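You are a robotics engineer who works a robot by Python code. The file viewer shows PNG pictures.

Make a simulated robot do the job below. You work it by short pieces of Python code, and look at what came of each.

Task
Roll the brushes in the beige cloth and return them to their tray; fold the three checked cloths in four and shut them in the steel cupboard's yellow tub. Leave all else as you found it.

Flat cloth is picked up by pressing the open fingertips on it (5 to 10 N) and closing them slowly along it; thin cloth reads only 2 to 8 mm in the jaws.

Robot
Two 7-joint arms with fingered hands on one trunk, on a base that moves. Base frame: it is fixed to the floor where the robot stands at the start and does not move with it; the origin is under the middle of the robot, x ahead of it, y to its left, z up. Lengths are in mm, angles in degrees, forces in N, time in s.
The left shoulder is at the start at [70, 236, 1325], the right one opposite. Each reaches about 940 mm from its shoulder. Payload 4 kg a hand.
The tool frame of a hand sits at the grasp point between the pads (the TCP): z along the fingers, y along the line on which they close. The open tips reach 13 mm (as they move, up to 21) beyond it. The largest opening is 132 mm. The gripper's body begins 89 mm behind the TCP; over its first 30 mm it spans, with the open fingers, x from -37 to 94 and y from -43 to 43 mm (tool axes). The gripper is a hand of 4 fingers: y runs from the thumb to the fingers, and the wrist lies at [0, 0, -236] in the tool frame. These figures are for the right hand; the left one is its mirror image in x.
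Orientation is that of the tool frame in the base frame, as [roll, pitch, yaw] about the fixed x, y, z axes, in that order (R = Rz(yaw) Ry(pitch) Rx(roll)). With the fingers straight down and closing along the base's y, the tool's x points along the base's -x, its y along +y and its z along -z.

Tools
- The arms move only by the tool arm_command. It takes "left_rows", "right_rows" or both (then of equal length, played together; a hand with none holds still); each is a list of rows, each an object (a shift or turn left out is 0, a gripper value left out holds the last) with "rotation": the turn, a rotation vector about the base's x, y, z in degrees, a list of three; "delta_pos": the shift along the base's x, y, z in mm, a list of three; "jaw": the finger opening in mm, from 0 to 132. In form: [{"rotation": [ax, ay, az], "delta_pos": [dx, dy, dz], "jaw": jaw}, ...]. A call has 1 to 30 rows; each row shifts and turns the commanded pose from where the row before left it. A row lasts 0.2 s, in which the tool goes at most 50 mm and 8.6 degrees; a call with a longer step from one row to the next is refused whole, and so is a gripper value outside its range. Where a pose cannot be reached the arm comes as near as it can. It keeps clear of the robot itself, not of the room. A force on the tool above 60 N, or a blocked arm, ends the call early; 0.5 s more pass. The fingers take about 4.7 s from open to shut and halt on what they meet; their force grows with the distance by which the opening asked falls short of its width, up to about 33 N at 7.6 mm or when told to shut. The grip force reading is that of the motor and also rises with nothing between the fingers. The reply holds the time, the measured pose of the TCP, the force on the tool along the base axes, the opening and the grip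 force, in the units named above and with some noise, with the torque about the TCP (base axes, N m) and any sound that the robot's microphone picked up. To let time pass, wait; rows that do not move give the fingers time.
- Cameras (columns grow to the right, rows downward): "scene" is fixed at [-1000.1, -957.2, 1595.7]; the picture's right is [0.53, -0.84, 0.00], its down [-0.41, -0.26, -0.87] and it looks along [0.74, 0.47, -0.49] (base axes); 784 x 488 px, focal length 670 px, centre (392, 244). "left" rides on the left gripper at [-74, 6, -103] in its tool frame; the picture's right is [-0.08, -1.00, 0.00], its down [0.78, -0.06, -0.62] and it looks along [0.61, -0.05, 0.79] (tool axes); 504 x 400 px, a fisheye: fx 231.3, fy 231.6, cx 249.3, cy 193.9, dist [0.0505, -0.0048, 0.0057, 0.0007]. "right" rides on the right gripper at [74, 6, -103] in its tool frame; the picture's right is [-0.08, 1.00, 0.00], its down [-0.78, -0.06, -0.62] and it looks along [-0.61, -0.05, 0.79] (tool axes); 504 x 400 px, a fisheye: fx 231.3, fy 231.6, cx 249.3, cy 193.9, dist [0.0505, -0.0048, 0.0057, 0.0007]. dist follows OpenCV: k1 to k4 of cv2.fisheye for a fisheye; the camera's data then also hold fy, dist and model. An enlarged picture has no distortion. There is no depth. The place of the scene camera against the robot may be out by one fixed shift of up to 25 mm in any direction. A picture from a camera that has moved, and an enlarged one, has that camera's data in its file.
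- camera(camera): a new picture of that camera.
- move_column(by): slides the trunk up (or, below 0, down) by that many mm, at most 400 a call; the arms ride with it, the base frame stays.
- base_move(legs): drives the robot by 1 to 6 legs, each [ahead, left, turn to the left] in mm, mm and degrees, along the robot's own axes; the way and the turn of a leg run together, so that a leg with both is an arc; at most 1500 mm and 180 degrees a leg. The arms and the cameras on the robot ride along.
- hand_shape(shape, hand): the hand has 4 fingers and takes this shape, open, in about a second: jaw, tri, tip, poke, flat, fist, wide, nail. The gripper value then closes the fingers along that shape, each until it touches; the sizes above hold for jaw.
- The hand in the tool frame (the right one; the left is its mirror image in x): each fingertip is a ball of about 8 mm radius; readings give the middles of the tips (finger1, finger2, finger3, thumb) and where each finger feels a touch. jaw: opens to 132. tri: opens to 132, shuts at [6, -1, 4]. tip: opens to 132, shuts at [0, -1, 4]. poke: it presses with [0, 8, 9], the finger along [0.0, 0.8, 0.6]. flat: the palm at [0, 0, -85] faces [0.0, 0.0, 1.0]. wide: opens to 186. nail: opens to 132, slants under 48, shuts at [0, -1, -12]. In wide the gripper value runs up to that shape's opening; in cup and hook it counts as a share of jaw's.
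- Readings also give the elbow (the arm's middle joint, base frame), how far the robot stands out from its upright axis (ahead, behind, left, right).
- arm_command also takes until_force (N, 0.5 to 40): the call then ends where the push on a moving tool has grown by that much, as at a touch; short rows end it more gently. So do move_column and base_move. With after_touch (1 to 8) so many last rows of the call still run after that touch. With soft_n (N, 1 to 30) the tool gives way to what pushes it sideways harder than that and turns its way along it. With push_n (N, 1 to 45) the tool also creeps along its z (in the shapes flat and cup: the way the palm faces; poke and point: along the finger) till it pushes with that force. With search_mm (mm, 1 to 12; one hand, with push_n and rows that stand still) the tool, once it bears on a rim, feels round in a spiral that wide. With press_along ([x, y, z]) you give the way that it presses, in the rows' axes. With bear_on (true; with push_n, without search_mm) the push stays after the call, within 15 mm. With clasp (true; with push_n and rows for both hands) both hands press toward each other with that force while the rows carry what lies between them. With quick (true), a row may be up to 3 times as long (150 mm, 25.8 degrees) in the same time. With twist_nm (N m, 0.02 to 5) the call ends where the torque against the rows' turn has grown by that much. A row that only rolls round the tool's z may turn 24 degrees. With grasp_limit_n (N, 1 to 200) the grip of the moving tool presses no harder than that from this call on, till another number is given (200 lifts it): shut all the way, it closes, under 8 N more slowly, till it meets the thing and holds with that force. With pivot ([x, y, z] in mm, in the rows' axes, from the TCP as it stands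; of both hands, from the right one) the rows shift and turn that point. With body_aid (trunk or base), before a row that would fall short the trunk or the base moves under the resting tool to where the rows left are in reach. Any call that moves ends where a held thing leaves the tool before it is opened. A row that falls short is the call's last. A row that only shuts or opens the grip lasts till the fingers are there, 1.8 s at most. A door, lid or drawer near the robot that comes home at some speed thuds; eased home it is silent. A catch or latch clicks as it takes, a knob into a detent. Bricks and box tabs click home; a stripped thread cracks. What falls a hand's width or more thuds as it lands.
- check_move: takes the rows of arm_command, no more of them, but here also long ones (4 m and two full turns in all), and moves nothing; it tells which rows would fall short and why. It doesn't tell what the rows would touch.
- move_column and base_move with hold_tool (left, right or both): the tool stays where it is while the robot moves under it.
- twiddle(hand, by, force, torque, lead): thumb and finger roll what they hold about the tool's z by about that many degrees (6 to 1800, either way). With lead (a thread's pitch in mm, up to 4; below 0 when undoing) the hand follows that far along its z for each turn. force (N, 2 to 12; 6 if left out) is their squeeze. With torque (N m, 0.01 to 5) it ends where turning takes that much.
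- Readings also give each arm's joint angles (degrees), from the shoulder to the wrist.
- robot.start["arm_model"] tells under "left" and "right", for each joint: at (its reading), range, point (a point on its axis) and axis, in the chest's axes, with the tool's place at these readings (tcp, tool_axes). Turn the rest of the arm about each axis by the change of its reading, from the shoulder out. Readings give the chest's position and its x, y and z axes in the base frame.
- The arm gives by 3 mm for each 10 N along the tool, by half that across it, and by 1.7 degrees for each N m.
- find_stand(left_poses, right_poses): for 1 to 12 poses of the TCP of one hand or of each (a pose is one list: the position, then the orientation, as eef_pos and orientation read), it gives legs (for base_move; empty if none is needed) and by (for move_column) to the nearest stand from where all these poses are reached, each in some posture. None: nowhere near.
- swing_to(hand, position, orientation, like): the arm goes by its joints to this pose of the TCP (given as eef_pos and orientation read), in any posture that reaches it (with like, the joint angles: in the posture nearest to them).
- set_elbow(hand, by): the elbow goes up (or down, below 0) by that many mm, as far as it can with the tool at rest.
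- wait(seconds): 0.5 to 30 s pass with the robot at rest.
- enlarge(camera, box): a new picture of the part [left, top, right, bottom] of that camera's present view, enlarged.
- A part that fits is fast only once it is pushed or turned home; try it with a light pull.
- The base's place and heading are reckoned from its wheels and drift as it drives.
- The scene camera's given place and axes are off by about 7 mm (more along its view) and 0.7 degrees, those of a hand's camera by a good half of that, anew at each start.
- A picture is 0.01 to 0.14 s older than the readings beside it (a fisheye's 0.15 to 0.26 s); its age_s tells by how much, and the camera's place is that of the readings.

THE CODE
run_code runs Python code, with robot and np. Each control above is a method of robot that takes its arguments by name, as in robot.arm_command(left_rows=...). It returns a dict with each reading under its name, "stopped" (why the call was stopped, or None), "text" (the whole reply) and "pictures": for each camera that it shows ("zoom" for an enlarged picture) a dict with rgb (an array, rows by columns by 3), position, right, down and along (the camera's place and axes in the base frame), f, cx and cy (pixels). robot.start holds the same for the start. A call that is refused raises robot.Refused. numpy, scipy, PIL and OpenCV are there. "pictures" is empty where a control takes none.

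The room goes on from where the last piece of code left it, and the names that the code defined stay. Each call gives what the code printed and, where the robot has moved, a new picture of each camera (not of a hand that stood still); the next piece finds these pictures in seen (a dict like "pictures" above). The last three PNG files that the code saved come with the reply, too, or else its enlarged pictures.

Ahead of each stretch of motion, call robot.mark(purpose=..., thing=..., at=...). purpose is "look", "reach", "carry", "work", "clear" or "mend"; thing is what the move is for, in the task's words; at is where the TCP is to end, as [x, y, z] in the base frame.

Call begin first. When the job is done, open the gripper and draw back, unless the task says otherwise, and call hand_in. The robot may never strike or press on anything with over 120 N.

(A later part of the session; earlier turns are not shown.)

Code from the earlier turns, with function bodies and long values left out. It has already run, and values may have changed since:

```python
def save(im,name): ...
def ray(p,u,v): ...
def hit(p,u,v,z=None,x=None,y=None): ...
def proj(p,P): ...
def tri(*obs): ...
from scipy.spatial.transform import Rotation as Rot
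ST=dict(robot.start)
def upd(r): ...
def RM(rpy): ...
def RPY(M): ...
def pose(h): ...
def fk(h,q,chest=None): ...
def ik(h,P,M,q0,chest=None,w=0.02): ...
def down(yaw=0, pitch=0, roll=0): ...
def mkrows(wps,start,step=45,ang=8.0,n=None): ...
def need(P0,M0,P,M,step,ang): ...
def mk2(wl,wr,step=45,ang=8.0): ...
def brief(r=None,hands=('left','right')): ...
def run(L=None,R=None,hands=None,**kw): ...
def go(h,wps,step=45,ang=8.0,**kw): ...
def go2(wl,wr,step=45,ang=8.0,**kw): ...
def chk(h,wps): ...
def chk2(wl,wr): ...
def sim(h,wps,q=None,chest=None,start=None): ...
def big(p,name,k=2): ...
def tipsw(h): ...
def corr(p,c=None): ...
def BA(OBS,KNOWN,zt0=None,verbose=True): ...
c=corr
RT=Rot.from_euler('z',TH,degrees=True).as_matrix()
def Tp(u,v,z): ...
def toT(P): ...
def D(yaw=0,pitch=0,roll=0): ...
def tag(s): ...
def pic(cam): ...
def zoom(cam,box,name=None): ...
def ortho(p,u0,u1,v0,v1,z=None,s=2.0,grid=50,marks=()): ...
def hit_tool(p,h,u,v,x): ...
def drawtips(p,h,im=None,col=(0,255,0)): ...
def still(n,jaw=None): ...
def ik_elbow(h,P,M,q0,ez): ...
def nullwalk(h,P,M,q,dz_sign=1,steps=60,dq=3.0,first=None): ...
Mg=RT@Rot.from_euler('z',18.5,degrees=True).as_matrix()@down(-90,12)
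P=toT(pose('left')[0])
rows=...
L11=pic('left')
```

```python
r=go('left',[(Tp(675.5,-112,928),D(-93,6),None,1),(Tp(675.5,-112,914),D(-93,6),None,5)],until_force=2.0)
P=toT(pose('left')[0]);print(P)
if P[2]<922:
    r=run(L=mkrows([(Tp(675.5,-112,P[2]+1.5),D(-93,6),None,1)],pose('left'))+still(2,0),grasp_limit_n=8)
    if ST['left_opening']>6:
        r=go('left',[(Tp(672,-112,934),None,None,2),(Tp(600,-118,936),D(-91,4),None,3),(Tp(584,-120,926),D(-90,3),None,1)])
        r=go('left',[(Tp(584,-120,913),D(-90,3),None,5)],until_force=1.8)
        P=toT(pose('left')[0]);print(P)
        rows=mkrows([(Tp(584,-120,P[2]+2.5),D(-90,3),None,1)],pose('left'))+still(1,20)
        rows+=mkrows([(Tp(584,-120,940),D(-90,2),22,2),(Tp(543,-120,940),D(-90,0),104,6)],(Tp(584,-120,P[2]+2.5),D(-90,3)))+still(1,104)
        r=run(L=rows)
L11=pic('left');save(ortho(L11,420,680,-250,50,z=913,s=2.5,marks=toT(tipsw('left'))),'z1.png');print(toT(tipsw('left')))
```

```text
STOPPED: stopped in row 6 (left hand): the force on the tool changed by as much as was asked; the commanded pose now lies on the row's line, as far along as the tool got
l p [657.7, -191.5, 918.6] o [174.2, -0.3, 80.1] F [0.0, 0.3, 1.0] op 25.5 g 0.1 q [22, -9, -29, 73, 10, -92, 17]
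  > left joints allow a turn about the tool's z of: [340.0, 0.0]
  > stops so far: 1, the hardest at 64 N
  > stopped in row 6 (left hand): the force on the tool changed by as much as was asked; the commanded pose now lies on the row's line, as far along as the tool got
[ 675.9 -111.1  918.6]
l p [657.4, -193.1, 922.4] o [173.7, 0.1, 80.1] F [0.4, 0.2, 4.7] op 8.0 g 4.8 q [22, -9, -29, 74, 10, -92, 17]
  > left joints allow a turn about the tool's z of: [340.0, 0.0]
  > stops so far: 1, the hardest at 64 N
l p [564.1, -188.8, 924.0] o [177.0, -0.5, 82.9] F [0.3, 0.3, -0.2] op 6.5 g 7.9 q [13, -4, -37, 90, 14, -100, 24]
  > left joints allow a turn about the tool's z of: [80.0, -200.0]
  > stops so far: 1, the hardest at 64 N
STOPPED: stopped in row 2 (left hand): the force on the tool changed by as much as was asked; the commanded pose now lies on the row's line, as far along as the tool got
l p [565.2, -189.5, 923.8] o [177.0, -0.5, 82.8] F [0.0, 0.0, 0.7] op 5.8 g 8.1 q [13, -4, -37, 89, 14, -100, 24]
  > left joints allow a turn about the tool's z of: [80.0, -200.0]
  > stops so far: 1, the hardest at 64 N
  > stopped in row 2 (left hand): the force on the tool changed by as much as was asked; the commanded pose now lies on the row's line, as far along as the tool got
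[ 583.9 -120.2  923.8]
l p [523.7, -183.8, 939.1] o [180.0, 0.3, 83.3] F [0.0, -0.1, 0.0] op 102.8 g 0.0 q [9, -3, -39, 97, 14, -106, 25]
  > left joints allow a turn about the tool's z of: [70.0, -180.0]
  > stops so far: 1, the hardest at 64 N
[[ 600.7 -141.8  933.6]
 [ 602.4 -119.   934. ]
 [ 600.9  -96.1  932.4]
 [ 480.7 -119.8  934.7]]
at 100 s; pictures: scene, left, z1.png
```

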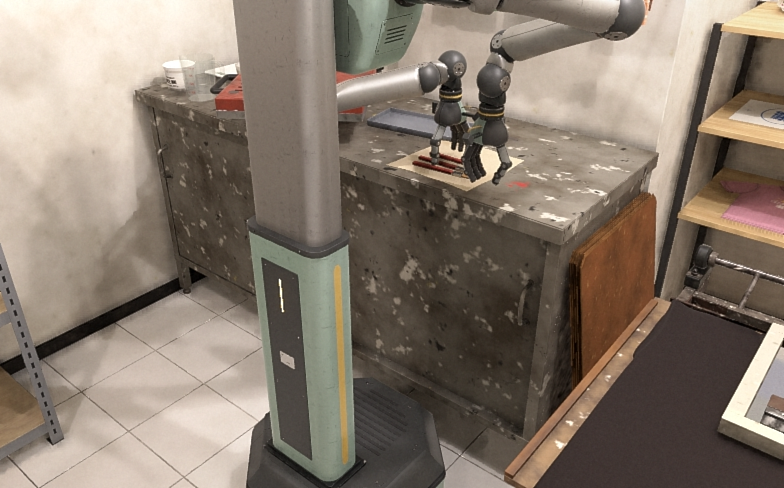

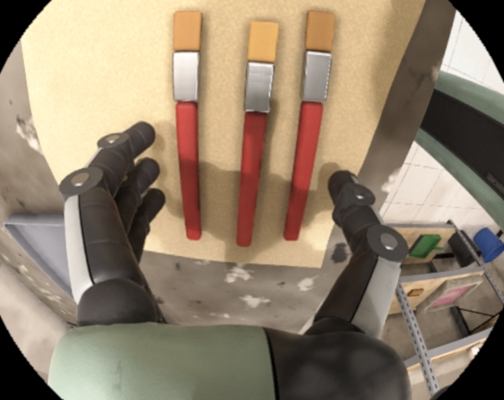

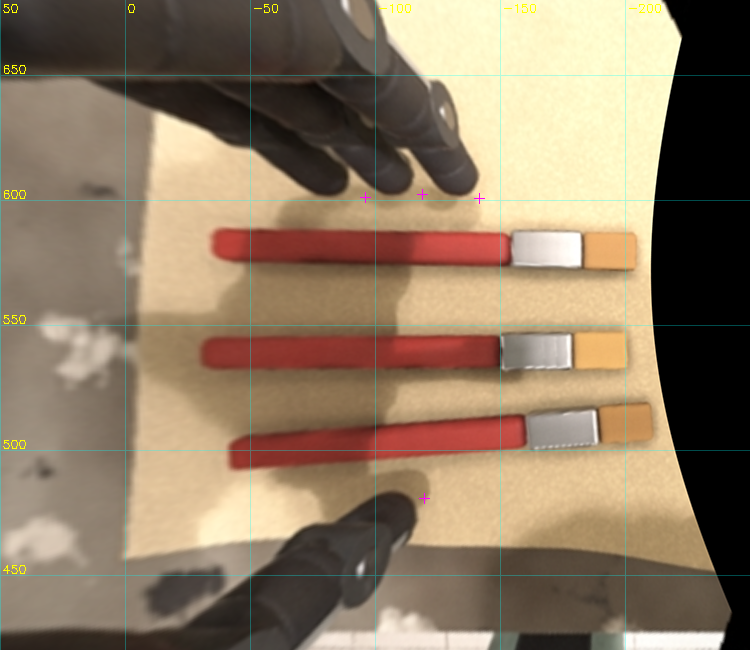

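```python
r=go('left',[(Tp(542,-124,919.5),D(-90,0),None,3)])
r=run(L=still(2,44))
rows=still(1,54)+mkrows([(Tp(542,-124,945),D(-90,0),54,2)],pose('left'))
r=run(L=rows)
L11=pic('left');save(ortho(L11,420,680,-250,50,z=913,s=2.5),'z1.png')
```

```text
l p [522.9, -187.8, 920.3] o [180.0, 0.3, 83.3] F [0.0, -0.1, 0.2] op 103.2 g 0.2 q [8, -3, -39, 94, 14, -103, 25]
  > left joints allow a turn about the tool's z of: [80.0, -190.0]
  > stops so far: 1, the hardest at 64 N
l p [523.0, -187.7, 920.4] o [180.0, 0.3, 83.3] F [-0.2, -0.2, 0.3] op 46.0 g 0.0 q [8, -3, -39, 94, 14, -103, 25]
  > left joints allow a turn about the tool's z of: [80.0, -190.0]
  > stops so far: 1, the hardest at 64 N
l p [523.6, -188.6, 944.8] o [179.8, -0.4, 82.9] F [0.0, -0.1, 0.1] op 52.8 g 0.0 q [10, -3, -40, 97, 14, -107, 26]
  > left joints allow a turn about the tool's z of: [70.0, -180.0]
  > stops so far: 1, the hardest at 64 N
at 105 s; pictures: scene, left, z1.png
```

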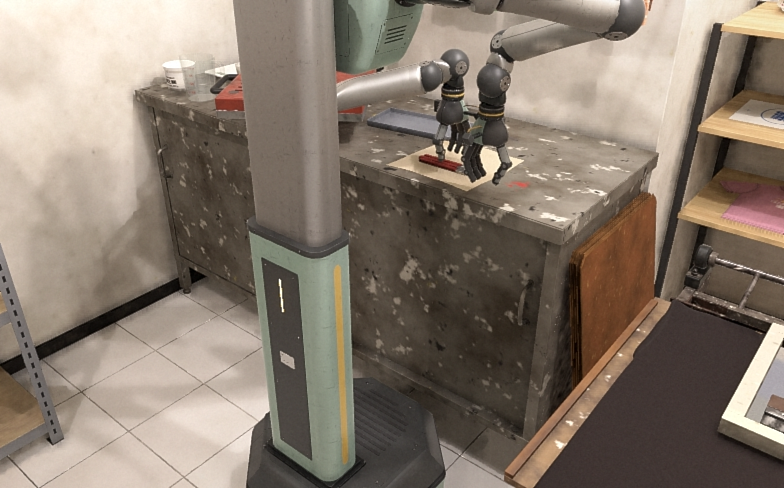

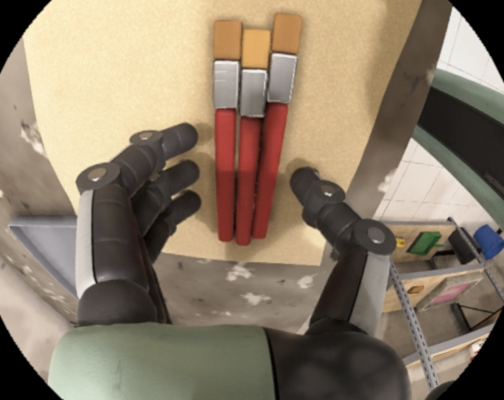

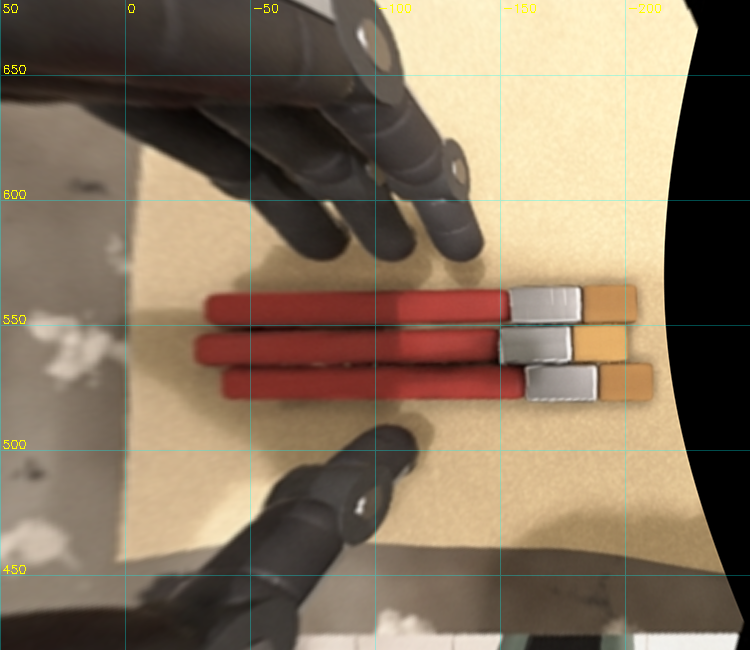

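```python
robot.mark(purpose="reach",thing="beige cloth",at=Tp(461,-18,916).tolist())
wl=[(Tp(490,-55,950),D(-135,2),32),(Tp(461,-19,935),D(-172,0),32),(Tp(461,-19,922),D(-180,0),32)]
wr=[(Tp(448,-285,952),D(0,0),32),(Tp(457,-210,935),D(0,0),32),(Tp(457,-208,922),D(0,0),32)]
r=chk2(wl,wr)
r=go2(wl,wr)
print(toT(tipsw('left')),toT(tipsw('right')))
save(np.hstack([ortho(pic('left'),400,600,-120,70,z=903,s=2.5,marks=toT(tipsw('left'))),ortho(pic('right'),400,600,-300,-110,z=903,s=2.5,marks=toT(tipsw('right')))]),'z2.png')
```

```text
every row is in reach
left fingertips at the last pose, as now bent (base frame): [[429.0, -105.0, 917.0], [451.0, -108.0, 917.0], [474.0, -111.0, 917.0], [460.0, -38.0, 918.0]]
right fingertips at the last pose, as now bent (base frame): [[408.0, -235.0, 917.0], [431.0, -237.0, 917.0], [454.0, -240.0, 917.0], [425.0, -286.0, 918.0]]
l p [454.6, -74.1, 922.3] o [-179.8, 0.3, -6.8] F [0.4, -0.4, 0.0] op 31.8 g 0.1 q [-12, 0, -20, 115, -16, -105, -55]
r p [429.1, -261.6, 922.1] o [-179.9, 0.3, 173.2] F [-0.1, 0.2, 0.6] op 31.8 g 0.1 q [71, 26, -111, 112, -69, -27, 84]
  > left joints allow a turn about the tool's z of: [80.0, -270.0]
  > right joints allow a turn about the tool's z of: [90.0, -270.0]
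  > stops so far: 1, the hardest at 64 N
[[437.5 -43.  918.1]
 [460.3 -42.9 917. ]
 [483.6 -42.5 917. ]
 [460.6   8.2 918.8]] [[ 434.2 -184.1  917.9]
 [ 456.6 -184.2  917. ]
 [ 480.  -183.5  917.2]
 [ 457.6 -233.5  918.1]]
at 108 s; pictures: scene, right, left, z2.png
```

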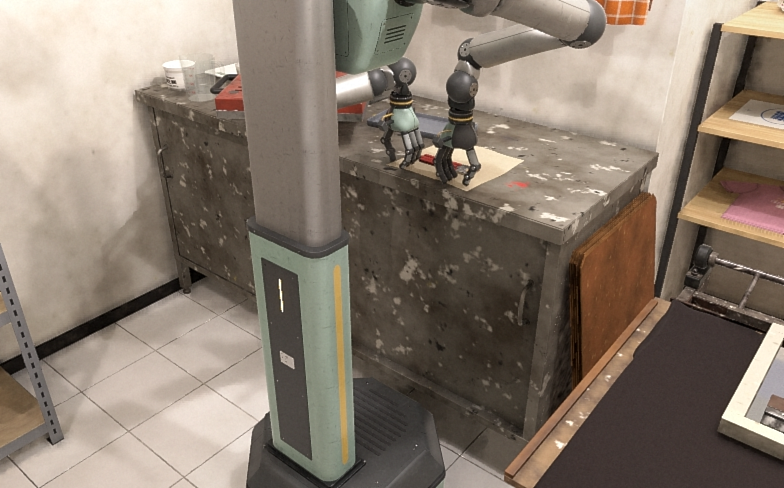

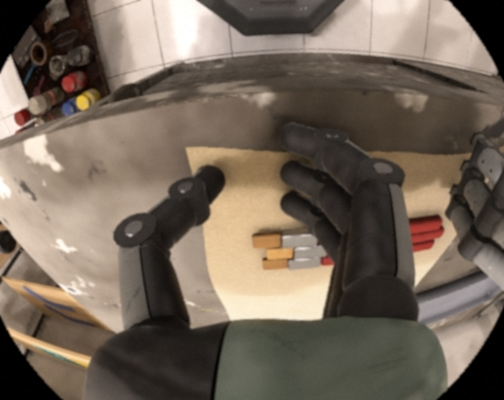

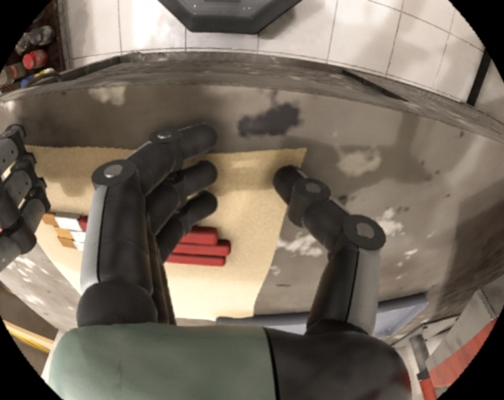

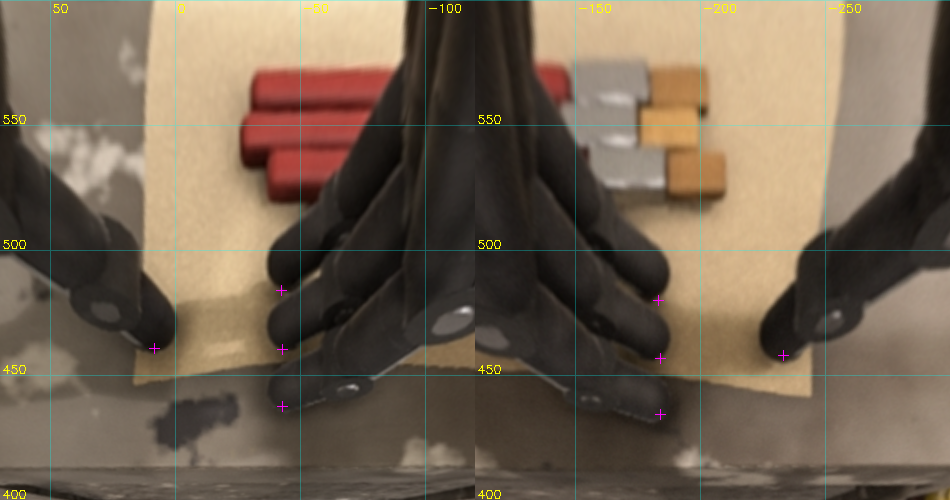

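```python
r=go2([(Tp(463,-23,918),D(-180,0))],[(Tp(459,-207,918),D(0,0))])
r=run(still(4),still(4),push_n=6)
print(toT(pose('left')[0]),toT(pose('right')[0]))
def rowsT(n,du=0,dv=0,dz=0,jaw=None,rot=None):
    out=[]
    for i in range(n):
        r={"delta_pos":[float(x) for x in Tp(du,dv,dz)/n],"rotation":[0,0,0] if rot is None else [float(x) for x in (RT@np.array(rot))/n]}
        if jaw is not None:r['jaw']=jaw
        out.append(r)
    return out
r=run(rowsT(6,dv=-13,jaw=0)+still(2,0),rowsT(6,dv=13,jaw=0)+still(2,0),push_n=6,grasp_limit_n=20)
print(toT(pose('left')[0]),toT(pose('right')[0]))
print([l for l in r['text'].split('\n') if 'touch' in l])
```

```text
l p [457.5, -78.8, 917.7] o [179.8, 0.0, -7.2] F [0.3, -0.7, -0.4] op 31.8 g 0.0 q [-12, 0, -20, 114, -16, -104, -55]
r p [430.5, -259.9, 918.5] o [-180.0, -0.5, 173.2] F [0.1, 0.4, 0.6] op 31.8 g 0.2 q [71, 26, -111, 111, -69, -26, 83]
  > left joints allow a turn about the tool's z of: [80.0, -270.0]
  > right joints allow a turn about the tool's z of: [90.0, -270.0]
  > stops so far: 1, the hardest at 64 N
l p [457.4, -78.5, 915.4] o [179.8, -0.1, -7.2] F [0.8, -0.2, 6.5] op 32.2 g 0.1 q [-12, 0, -20, 114, -16, -103, -54]
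r p [430.6, -259.6, 915.9] o [-180.0, -0.4, 173.2] F [-0.5, 0.7, 7.8] op 32.0 g 0.1 q [71, 26, -111, 111, -68, -26, 83]
  > left joints allow a turn about the tool's z of: [80.0, -270.0]
  > right joints allow a turn about the tool's z of: [90.0, -270.0]
  > stops so far: 1, the hardest at 64 N
[463.5 -23.  915.4] [ 458.7 -206.   915.9]
l p [456.2, -92.4, 916.3] o [179.7, -0.2, -7.2] F [0.6, -0.5, 7.3] op 0.0 g 0.1 q [-10, 0, -22, 113, -16, -103, -52]
r p [432.7, -246.2, 917.1] o [179.9, -0.4, 173.2] F [0.3, -0.4, 8.6] op 0.0 g 17.5 q [70, 24, -110, 110, -69, -26, 84]
  > left joints allow a turn about the tool's z of: [80.0, -270.0]
  > right joints allow a turn about the tool's z of: [90.0, -270.0]
  > stops so far: 1, the hardest at 64 N
[464.  -36.9 916.3] [ 459.1 -192.4  917.1]
[]
at 112 s; pictures: scene, right, left
```

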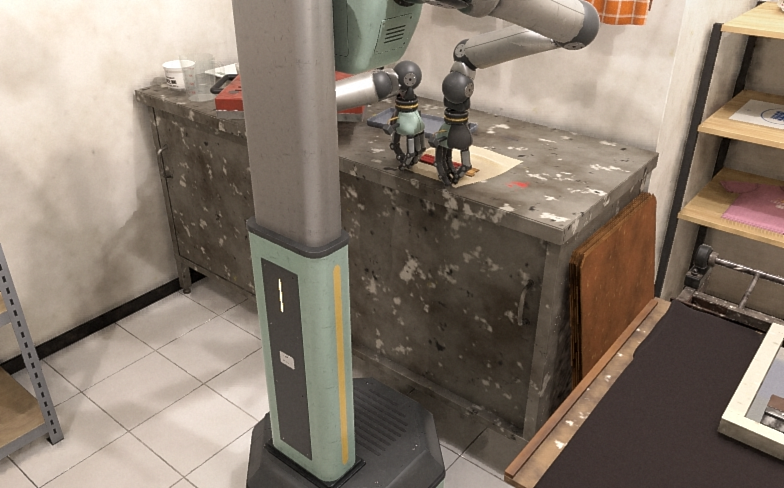

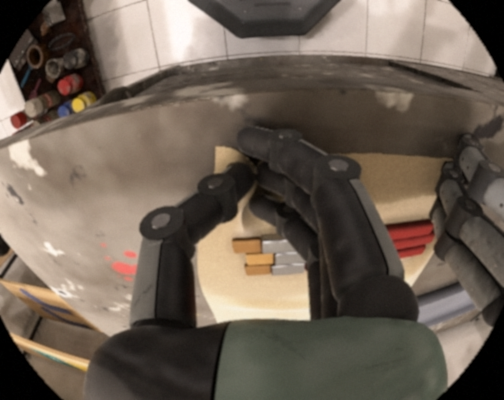

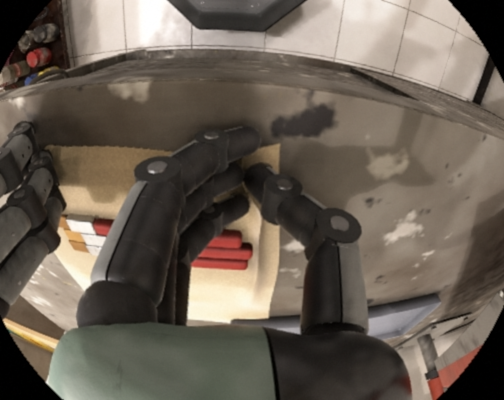

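```python
print(r['text'])
a=zoom('left',[180,110,320,230]);b=zoom('right',[180,110,320,230])
save(np.hstack([a['rgb'],b['rgb']]),'z1.png')
Z9=zoom('scene',[375,125,505,206],'z2.png')
```

```text
time_s: 111.8
left_eef_pos: [456.2, -92.4, 916.3]
left_orientation: [179.7, -0.2, -7.2]
left_wrist_force: [0.6, -0.5, 7.3]
left_mean force: [0.33, -1.72, 6.3]
left_torque: [0.1, -0.01, -0.03]
left_opening: 0.0
left_gripper_force: 0.1
left_shape: jaw
left_fingertips: [[-23.6, 0.7, 6.0], [-0.2, 9.4, 5.8], [23.0, 1.9, 6.7], [0.0, -7.3, 4.3]]
left_joint angles: [-10.5, 0.3, -22.5, 113.0, -15.9, -103.2, -52.5]
left_elbow: [153.8, 97.8, 1102.1]
right_eef_pos: [432.7, -246.2, 917.1]
right_orientation: [179.9, -0.4, 173.2]
right_wrist_force: [0.3, -0.4, 8.6]
right_mean force: [0.1, 1.0, 8.17]
right_torque: [-0.06, 0.07, 0.0]
right_opening: 0.0
right_gripper_force: 17.5
right_shape: jaw
right_fingertips: [[22.9, -0.2, 5.3], [-0.5, 9.1, 6.2], [-22.9, 2.7, 4.7], [-0.4, -6.6, 3.6]]
right_joint angles: [70.5, 23.7, -110.0, 109.7, -69.1, -25.8, 84.1]
right_elbow: [424.0, -513.0, 1328.0]
left joints allow a turn about the tool's z of: [80.0, -270.0]
right joints allow a turn about the tool's z of: [90.0, -270.0]
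trunk travel left (down, up): [-927.0, 13.0]
robot x, y, heading: [93.5, -122.4, -7.0]
stands out: [450.0, 290.0, 300.0, 420.0]
chest position: [94.2, -121.5, 1448.4]
chest axes: [[0.9924, -0.1228, -0.0015], [0.1228, 0.9924, 0.0005], [0.0014, -0.0007, 1.0]]
stops so far: 1, the hardest at 64 N
at 113 s; pictures: z1.png, z2.png
```

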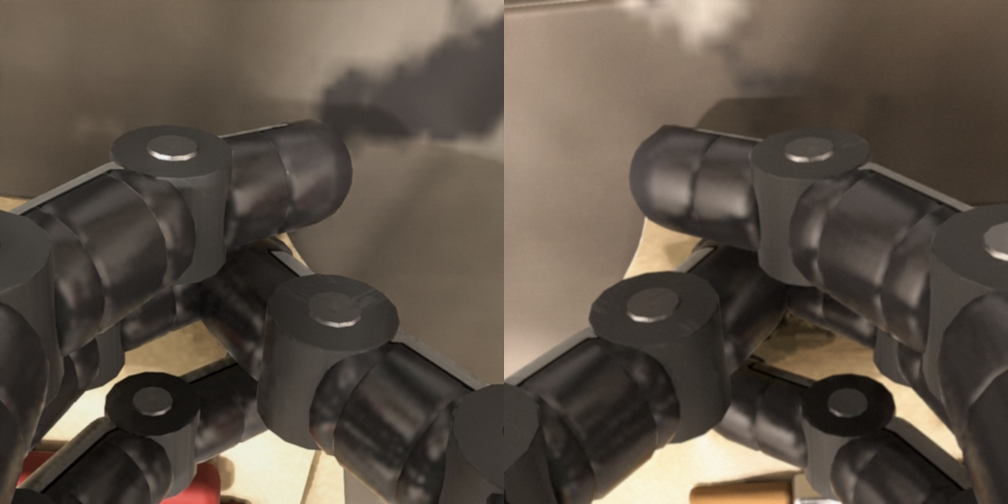

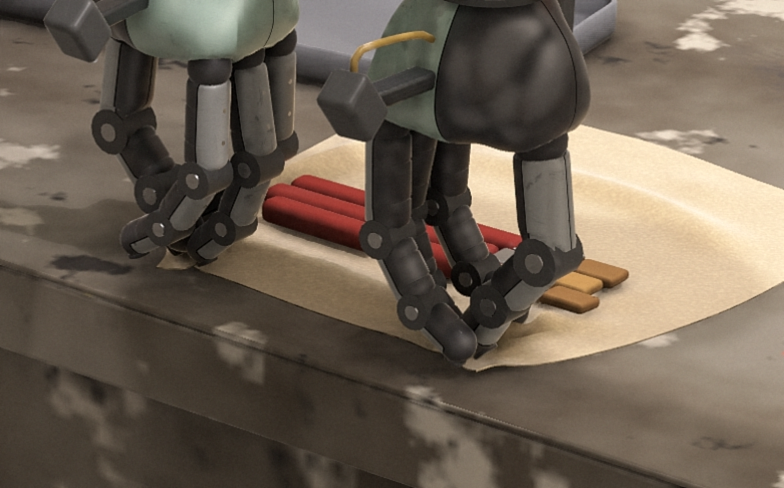

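```python
robot.mark(purpose="work",thing="beige cloth",at=Tp(570,-37,933).tolist())
r=run(rowsT(3,du=5,dz=22),rowsT(3,du=5,dz=22))
print(ST['left_fingertips'],ST['right_fingertips'],[l for l in r['text'].split('\n') if 'touch' in l])
a=zoom('left',[150,90,350,290]);b=zoom('right',[150,90,350,290])
save(np.hstack([a['rgb'],b['rgb']]),'z1.png')
Z9=zoom('scene',[375,120,525,213],'z2.png')
```

```text
l p [460.2, -92.2, 934.5] o [179.8, 0.0, -7.2] F [0.4, -0.1, -0.5] op 0.0 g 2.9 q [-10, -1, -22, 115, -16, -107, -54]
r p [436.5, -247.7, 935.6] o [-180.0, -0.5, 173.2] F [0.3, 0.3, 0.1] op 0.0 g 19.8 q [72, 24, -109, 112, -72, -24, 86]
  > left joints allow a turn about the tool's z of: [70.0, -260.0]
  > right joints allow a turn about the tool's z of: [90.0, -270.0]
  > stops so far: 1, the hardest at 64 N
[[-23.1, 0.2, 2.8], [-0.3, 10.5, 6.2], [23.5, -0.2, 4.1], [-0.1, -3.8, 1.6]] [[22.7, -10.0, -0.2], [0.1, 10.1, 6.5], [-22.2, -6.8, 0.7], [0.0, -3.0, 2.3]] []
at 114 s; pictures: scene, right, left, z1.png, z2.png
```

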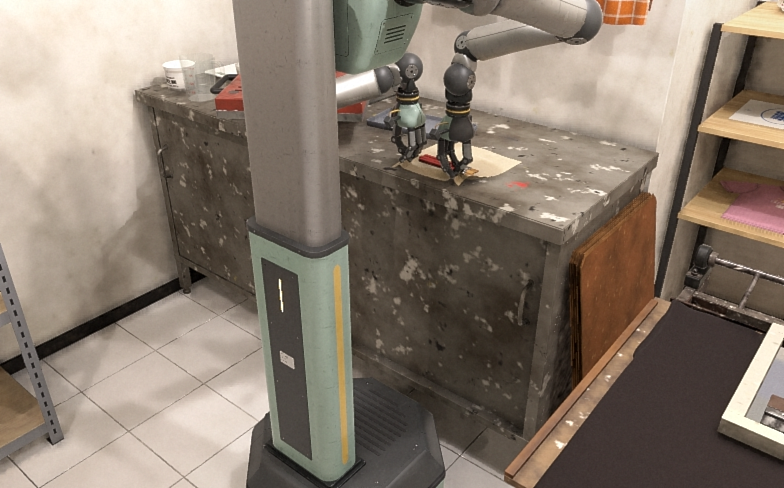

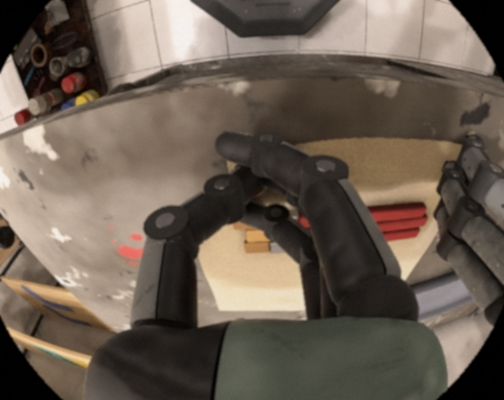

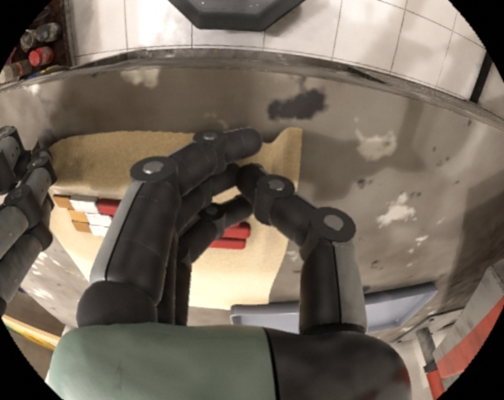

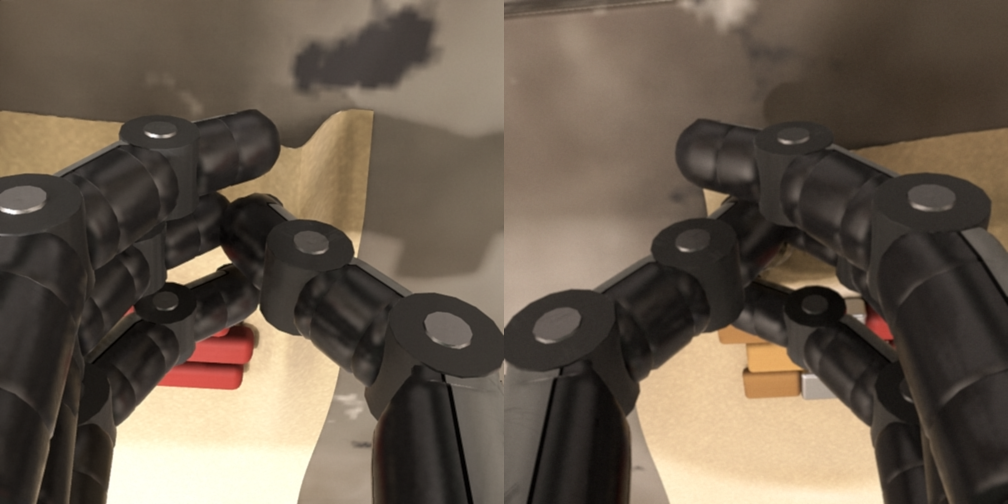

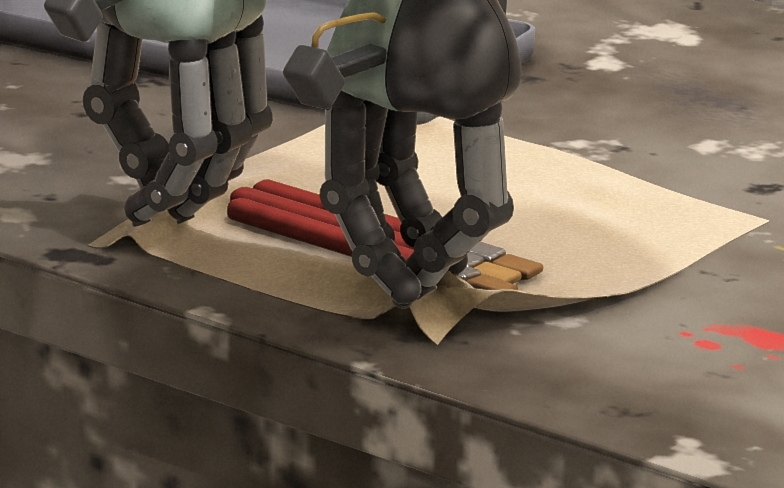

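```python
save(np.hstack([ortho(pic('left'),400,600,-120,70,z=903,s=2.5,marks=toT(tipsw('left'))),ortho(Z9,400,600,-120,70,z=903,s=2.5)]),'z2.png')
```

```text
at 114 s; pictures: z2.png
```

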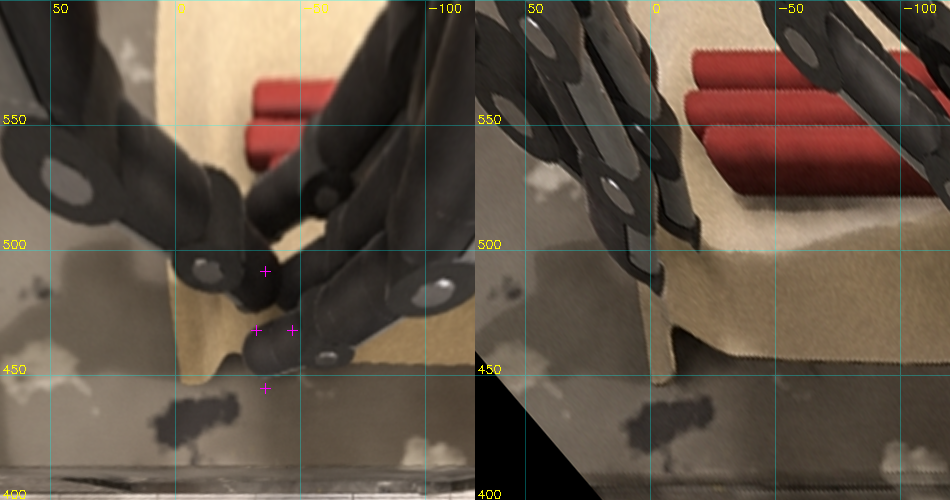

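```python
robot.mark(purpose="mend",thing="beige cloth",at=Tp(466,-37,916).tolist())
rows=still(1,40)+mkrows([(Tp(466,-37,919),D(-180,0),40,2)],pose('left'))
r=run(L=rows)
print(toT(tipsw('left')))
r=run(L=still(4),push_n=8)
r=run(L=rowsT(7,dv=-8,jaw=0)+still(3,0),push_n=8,grasp_limit_n=20)
print(ST['left_fingertips'],[l for l in r['text'].split('\n') if 'touch' in l])
r=run(L=rowsT(3,du=4,dz=22))
Z9=zoom('scene',[375,120,525,213],'z2.png')
```

```text
l p [458.8, -92.8, 918.8] o [-179.9, -0.3, -6.7] F [0.3, -0.5, -0.2] op 39.5 g 0.0 q [-10, 0, -23, 113, -16, -104, -51]
  > left joints allow a turn about the tool's z of: [80.0, -270.0]
  > stops so far: 1, the hardest at 64 N
[[443.6 -65.1 912.9]
 [466.  -65.4 913.8]
 [490.1 -64.1 912.4]
 [466.2  -7.9 914.9]]
l p [458.9, -93.5, 915.6] o [179.9, -0.5, -6.7] F [-0.2, 0.0, 8.5] op 39.8 g 0.0 q [-10, 1, -23, 113, -16, -103, -52]
  > left joints allow a turn about the tool's z of: [80.0, -270.0]
  > stops so far: 1, the hardest at 64 N
l p [458.2, -101.2, 916.3] o [-180.0, -0.4, -6.8] F [1.0, -0.2, 8.1] op 0.0 g 20.0 q [-9, 1, -24, 112, -16, -103, -50]
  > left joints allow a turn about the tool's z of: [80.0, -270.0]
  > stops so far: 1, the hardest at 64 N
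[[-22.8, -0.2, 4.5], [0.2, 7.3, 5.9], [22.5, 4.3, 4.9], [-1.0, -10.3, 3.8]] []
l p [462.4, -101.2, 934.3] o [-179.9, -0.3, -6.7] F [0.5, -0.3, -0.6] op 0.0 g 19.6 q [-9, -1, -24, 114, -16, -106, -51]
  > left joints allow a turn about the tool's z of: [70.0, -260.0]
  > stops so far: 1, the hardest at 64 N
at 121 s; pictures: scene, left, z2.png
```

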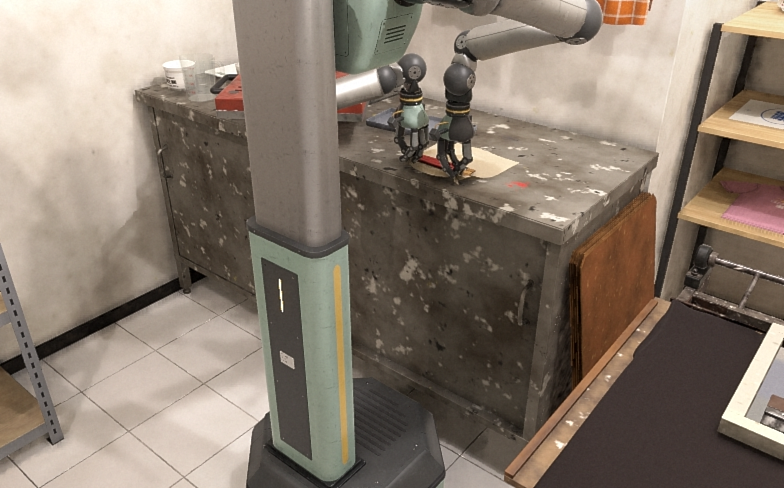

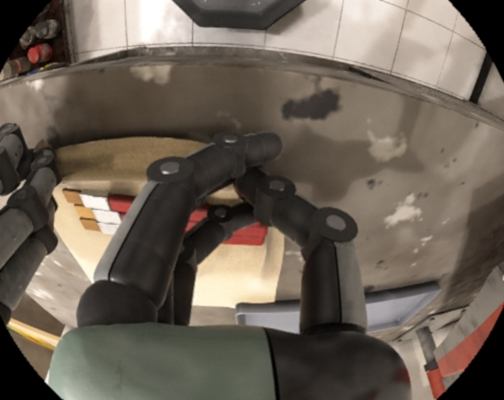

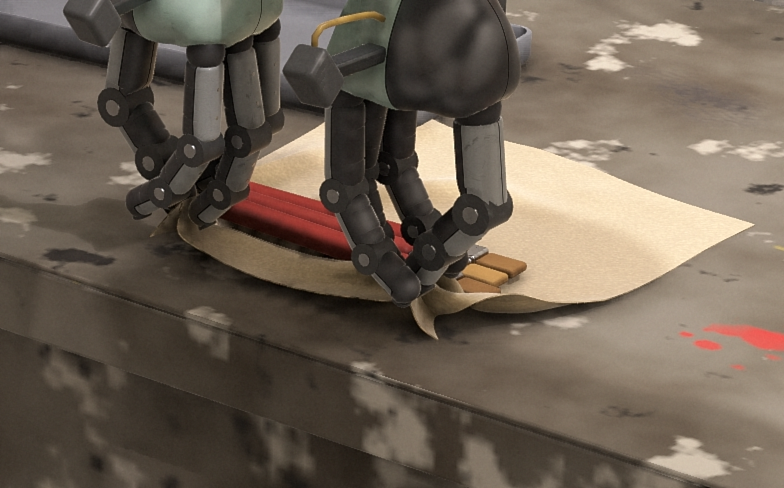

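```python
print(toT(hit(c(Z9),526,268,z=909)),toT(hit(c(Z9),754,225,z=903)),toT(pose('left')[0]),toT(pose('right')[0]))
robot.mark(purpose="work",thing="beige cloth",at=Tp(565,-32,933).tolist())
r=go2([(Tp(480,-36,952),D(-180,3),None,3),(Tp(503,-33,963),D(-180,4),None,3)],[(Tp(476,-198,952),D(0,3),None,3),(Tp(500,-201,963),D(0,4),None,3)])
Z9=zoom('scene',[375,110,525,203],'z2.png')
```

```text
[ 553.7 -200.   909. ] [ 690.8 -253.6  903. ] [471.2 -44.9 934.3] [ 463.4 -193.1  935.9]
l p [494.9, -93.0, 963.2] o [-180.0, -3.8, -6.7] F [-0.3, -3.1, -0.3] op 0.0 g 19.9 q [-6, -1, -21, 116, -16, -108, -54]
r p [471.8, -259.2, 963.0] o [179.9, 4.3, 172.7] F [0.6, 3.2, 0.2] op 0.0 g 19.6 q [78, 25, -111, 114, -70, -24, 87]
  > left joints allow a turn about the tool's z of: [60.0, -260.0]
  > right joints allow a turn about the tool's z of: [90.0, -270.0]
  > stops so far: 1, the hardest at 64 N
at 123 s; pictures: scene, right, left, z2.png
```

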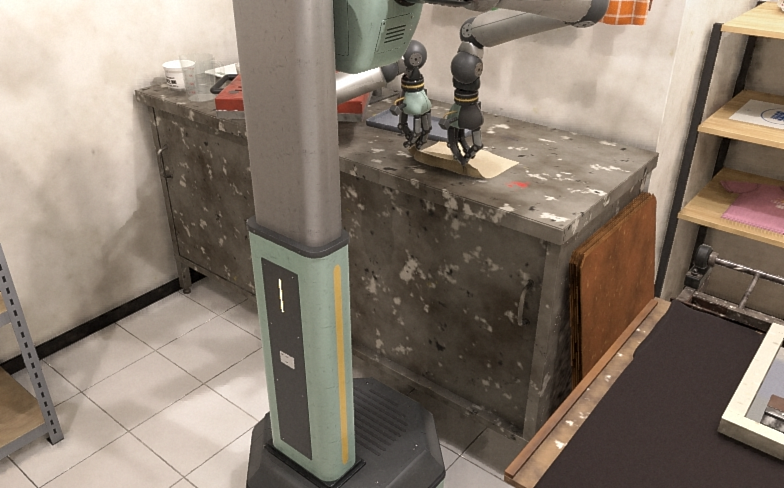

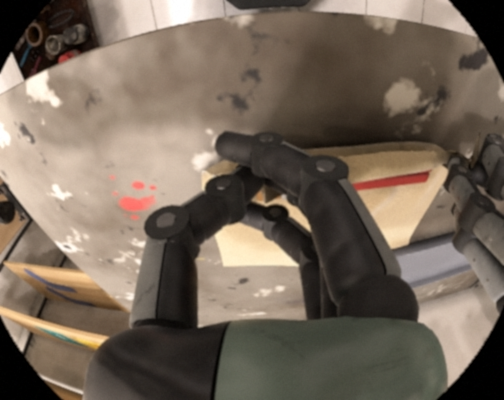

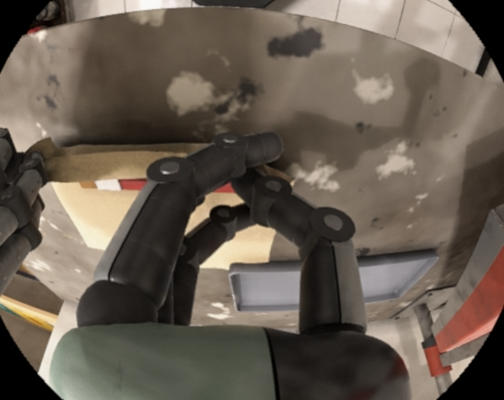

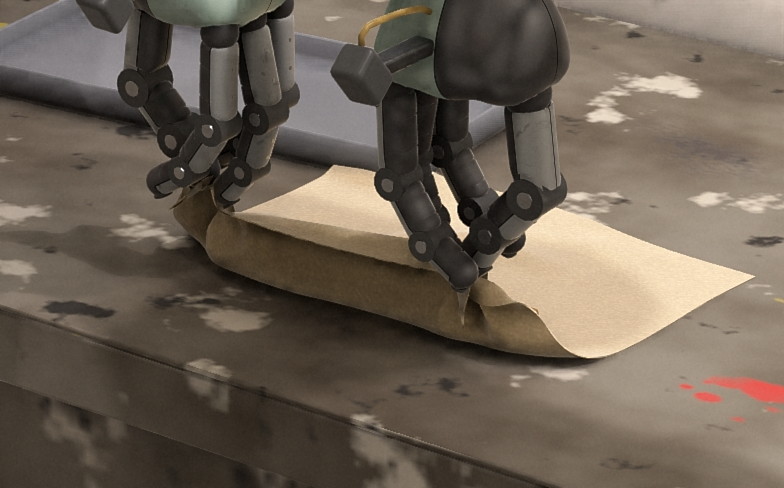

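```python
tag(seen)
print(toT(hit(c(seen['left']),130,190,z=915)),toT(hit(c(seen['right']),400,186,z=915)),toT(hit(c(Z9),755,276,z=903)),toT(hit(c(Z9),334,166,z=903)))
a=zoom('left',[20,120,320,290]);b=zoom('right',[180,120,480,290])
save(np.hstack([a['rgb'],b['rgb']]),'z1.png')
```

```text
[ 560.2 -135.9  915. ] [555.3 -59.7 915. ] [ 692.5 -253.2  903. ] [683.7  12.7 903. ]
at 123 s; pictures: z1.png
```

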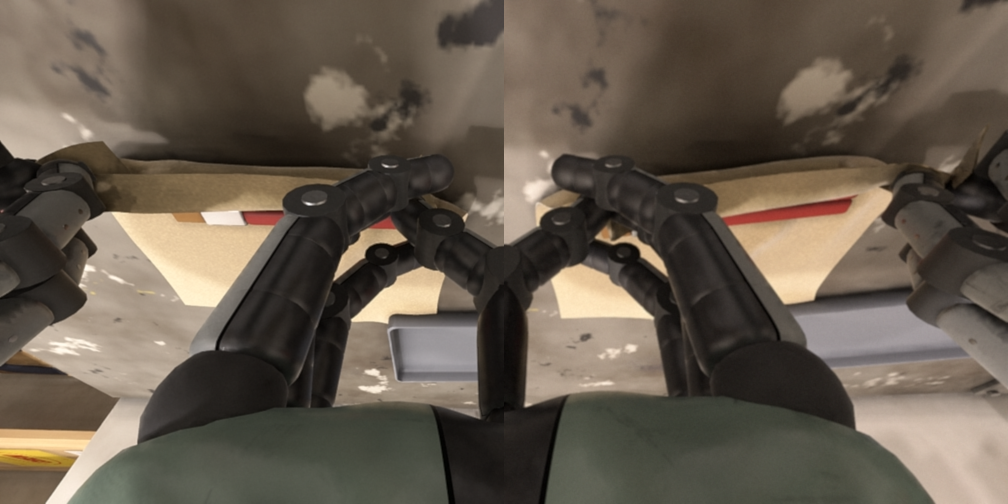

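```python
r=go2([(Tp(535,-35,960),D(-180,2),None,3),(Tp(563,-35,945),D(-180,0),None,3),(Tp(578,-35,933),D(-180,-3),None,3)],[(Tp(533,-199,960),D(0,2),None,3),(Tp(561,-199,945),D(0,0),None,3),(Tp(576,-199,933),D(0,-3),None,3)])
Z9=zoom('scene',[385,110,535,203],'z2.png')
```

```text
l p [570.4, -104.1, 933.0] o [-180.0, 3.0, -7.2] F [0.1, -1.5, 0.6] op 0.0 g 19.8 q [8, -7, -14, 95, -15, -108, -60]
r p [549.0, -266.5, 933.1] o [179.9, -2.8, 173.2] F [-0.1, 1.6, 2.5] op 0.0 g 20.2 q [77, 21, -109, 90, -67, -10, 69]
  > left joints allow a turn about the tool's z of: [10.0, -280.0]
  > right joints allow a turn about the tool's z of: [110.0, -260.0]
  > stops so far: 1, the hardest at 64 N
at 125 s; pictures: scene, right, left, z2.png
```

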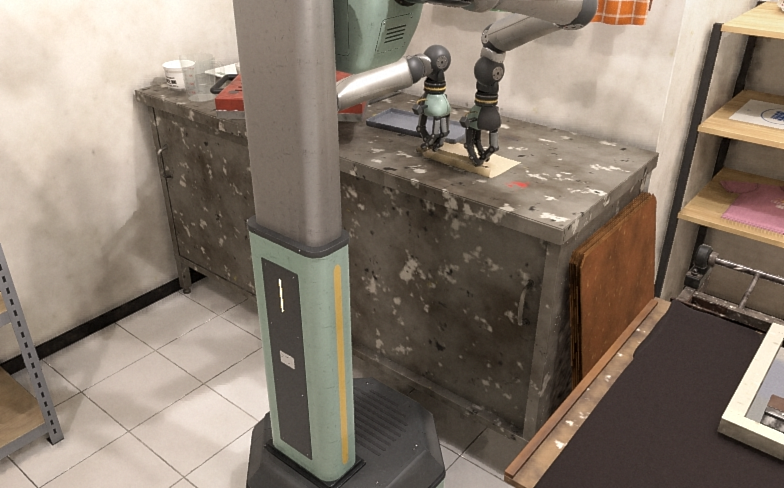

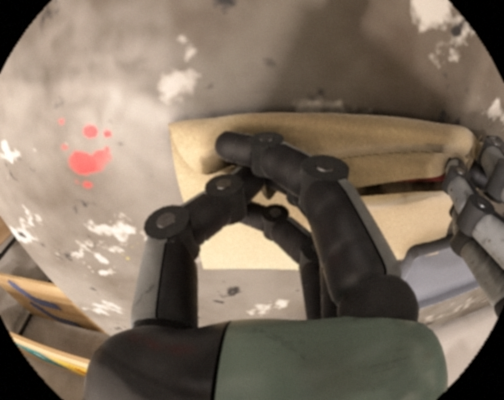

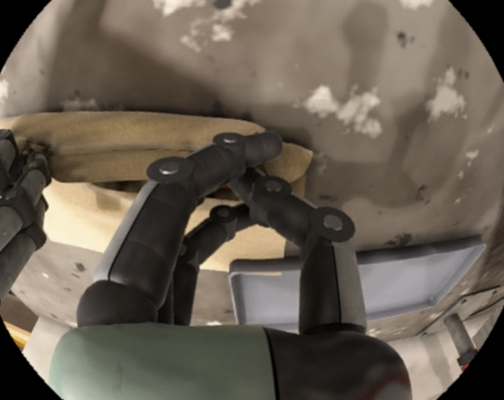

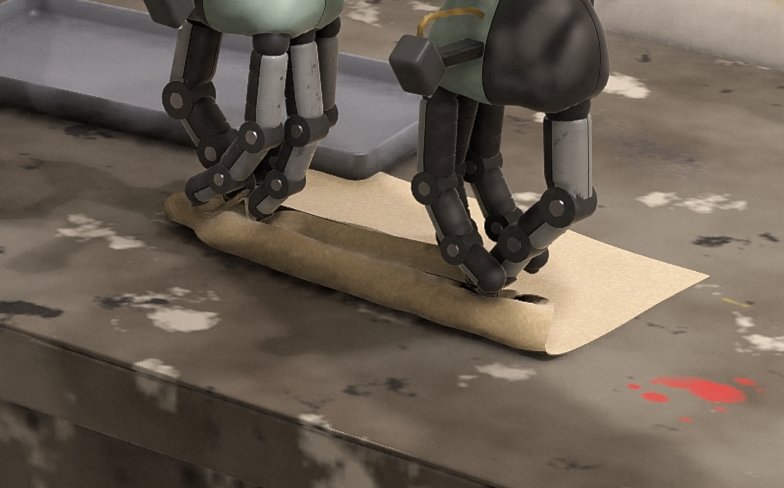

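```python
tag(seen)
print('fold right',toT(hit(c(Z9),548,354,z=904)),'mid',toT(hit(c(Z9),380,305,z=906)),'fr',toT(hit(c(Z9),710,276,z=903)))
a=zoom('left',[20,90,320,290]);b=zoom('right',[160,90,460,290])
save(np.hstack([a['rgb'],b['rgb']]),'z1.png')
g=lambda im:(255*(im/255.)**0.6).astype(np.uint8)
save(g(np.hstack([ortho(a,480,730,-270,40,z=915,s=2.2),ortho(b,480,730,-270,40,z=915,s=2.2)])),'z2.png')
```

```text
fold right [ 551.2 -246.   904. ] mid [ 545.8 -148.3  906. ] fr [ 695.  -256.2  903. ]
at 125 s; pictures: z1.png, z2.png
```

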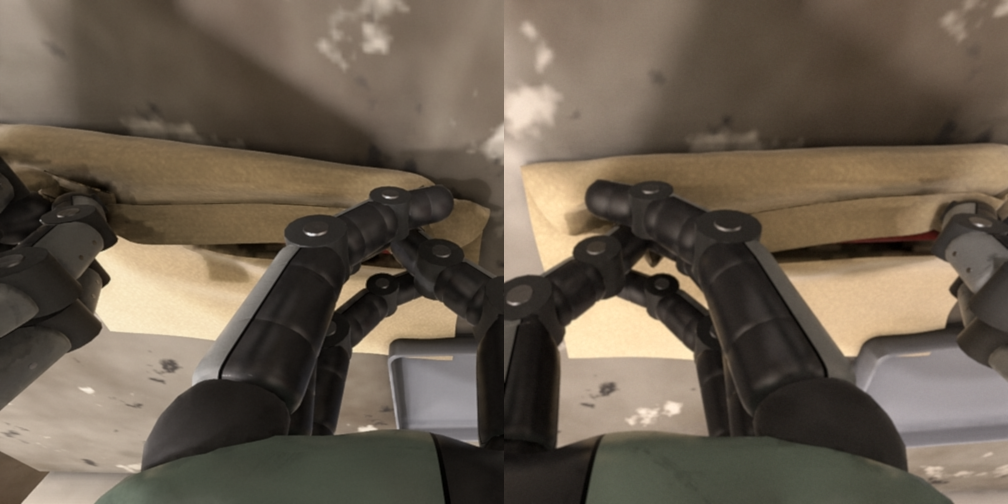

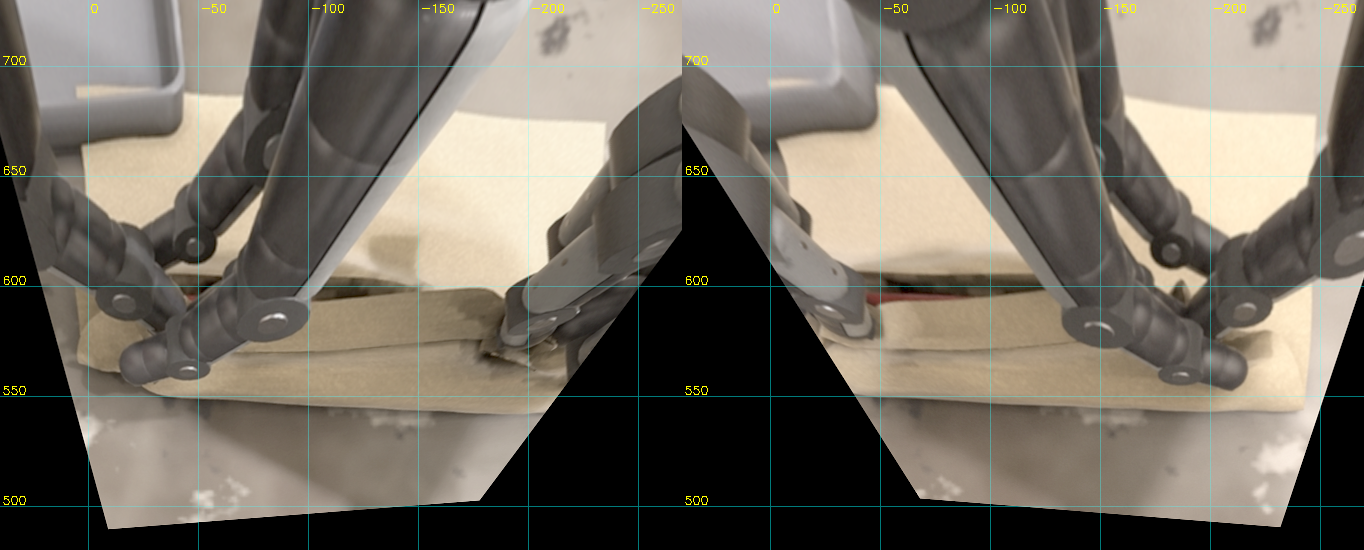

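```python
robot.mark(purpose="work",thing="beige cloth",at=Tp(528,-36,938).tolist())
path=[(568,958,2,2),(548,982,8,2),(520,985,10,2),(497,972,8,2),(503,952,3,2),(526,938,-2,3)]
wl=[(Tp(u+1,-37,z),D(-180,p),None,n) for u,z,p,n in path];wr=[(Tp(u-1,-197,z),D(0,p),None,n) for u,z,p,n in path]
r=chk2(wl,wr)
if 'every row' in r['text']: r=go2(wl,wr)
Z9=zoom('scene',[385,110,535,203],'z2.png')
a=zoom('left',[20,90,320,290]);b=zoom('right',[160,90,460,290])
save(g(np.hstack([ortho(a,480,730,-270,40,z=915,s=2.2),ortho(b,480,730,-270,40,z=915,s=2.2)])),'z1.png')
```

```text
every row is in reach
left fingertips at the last pose, as now bent (base frame): [[497.0, -87.0, 938.0], [517.0, -115.0, 929.0], [542.0, -95.0, 936.0], [519.0, -99.0, 937.0]]
right fingertips at the last pose, as now bent (base frame): [[473.0, -266.0, 939.0], [498.0, -248.0, 930.0], [519.0, -269.0, 936.0], [497.0, -261.0, 936.0]]
l p [519.2, -100.1, 936.8] o [-179.9, 1.9, -6.8] F [0.4, -0.6, -0.4] op 0.0 g 20.6 q [-1, -5, -18, 105, -15, -109, -57]
r p [497.1, -258.3, 937.7] o [180.0, -2.0, 173.3] F [0.2, 0.4, 0.6] op 0.0 g 20.5 q [77, 23, -110, 102, -68, -15, 77]
  > left joints allow a turn about the tool's z of: [30.0, -270.0]
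  > right joints allow a turn about the tool's z of: [100.0, -260.0]
  > stops so far: 1, the hardest at 64 N
at 128 s; pictures: scene, right, left, z2.png, z1.png
```

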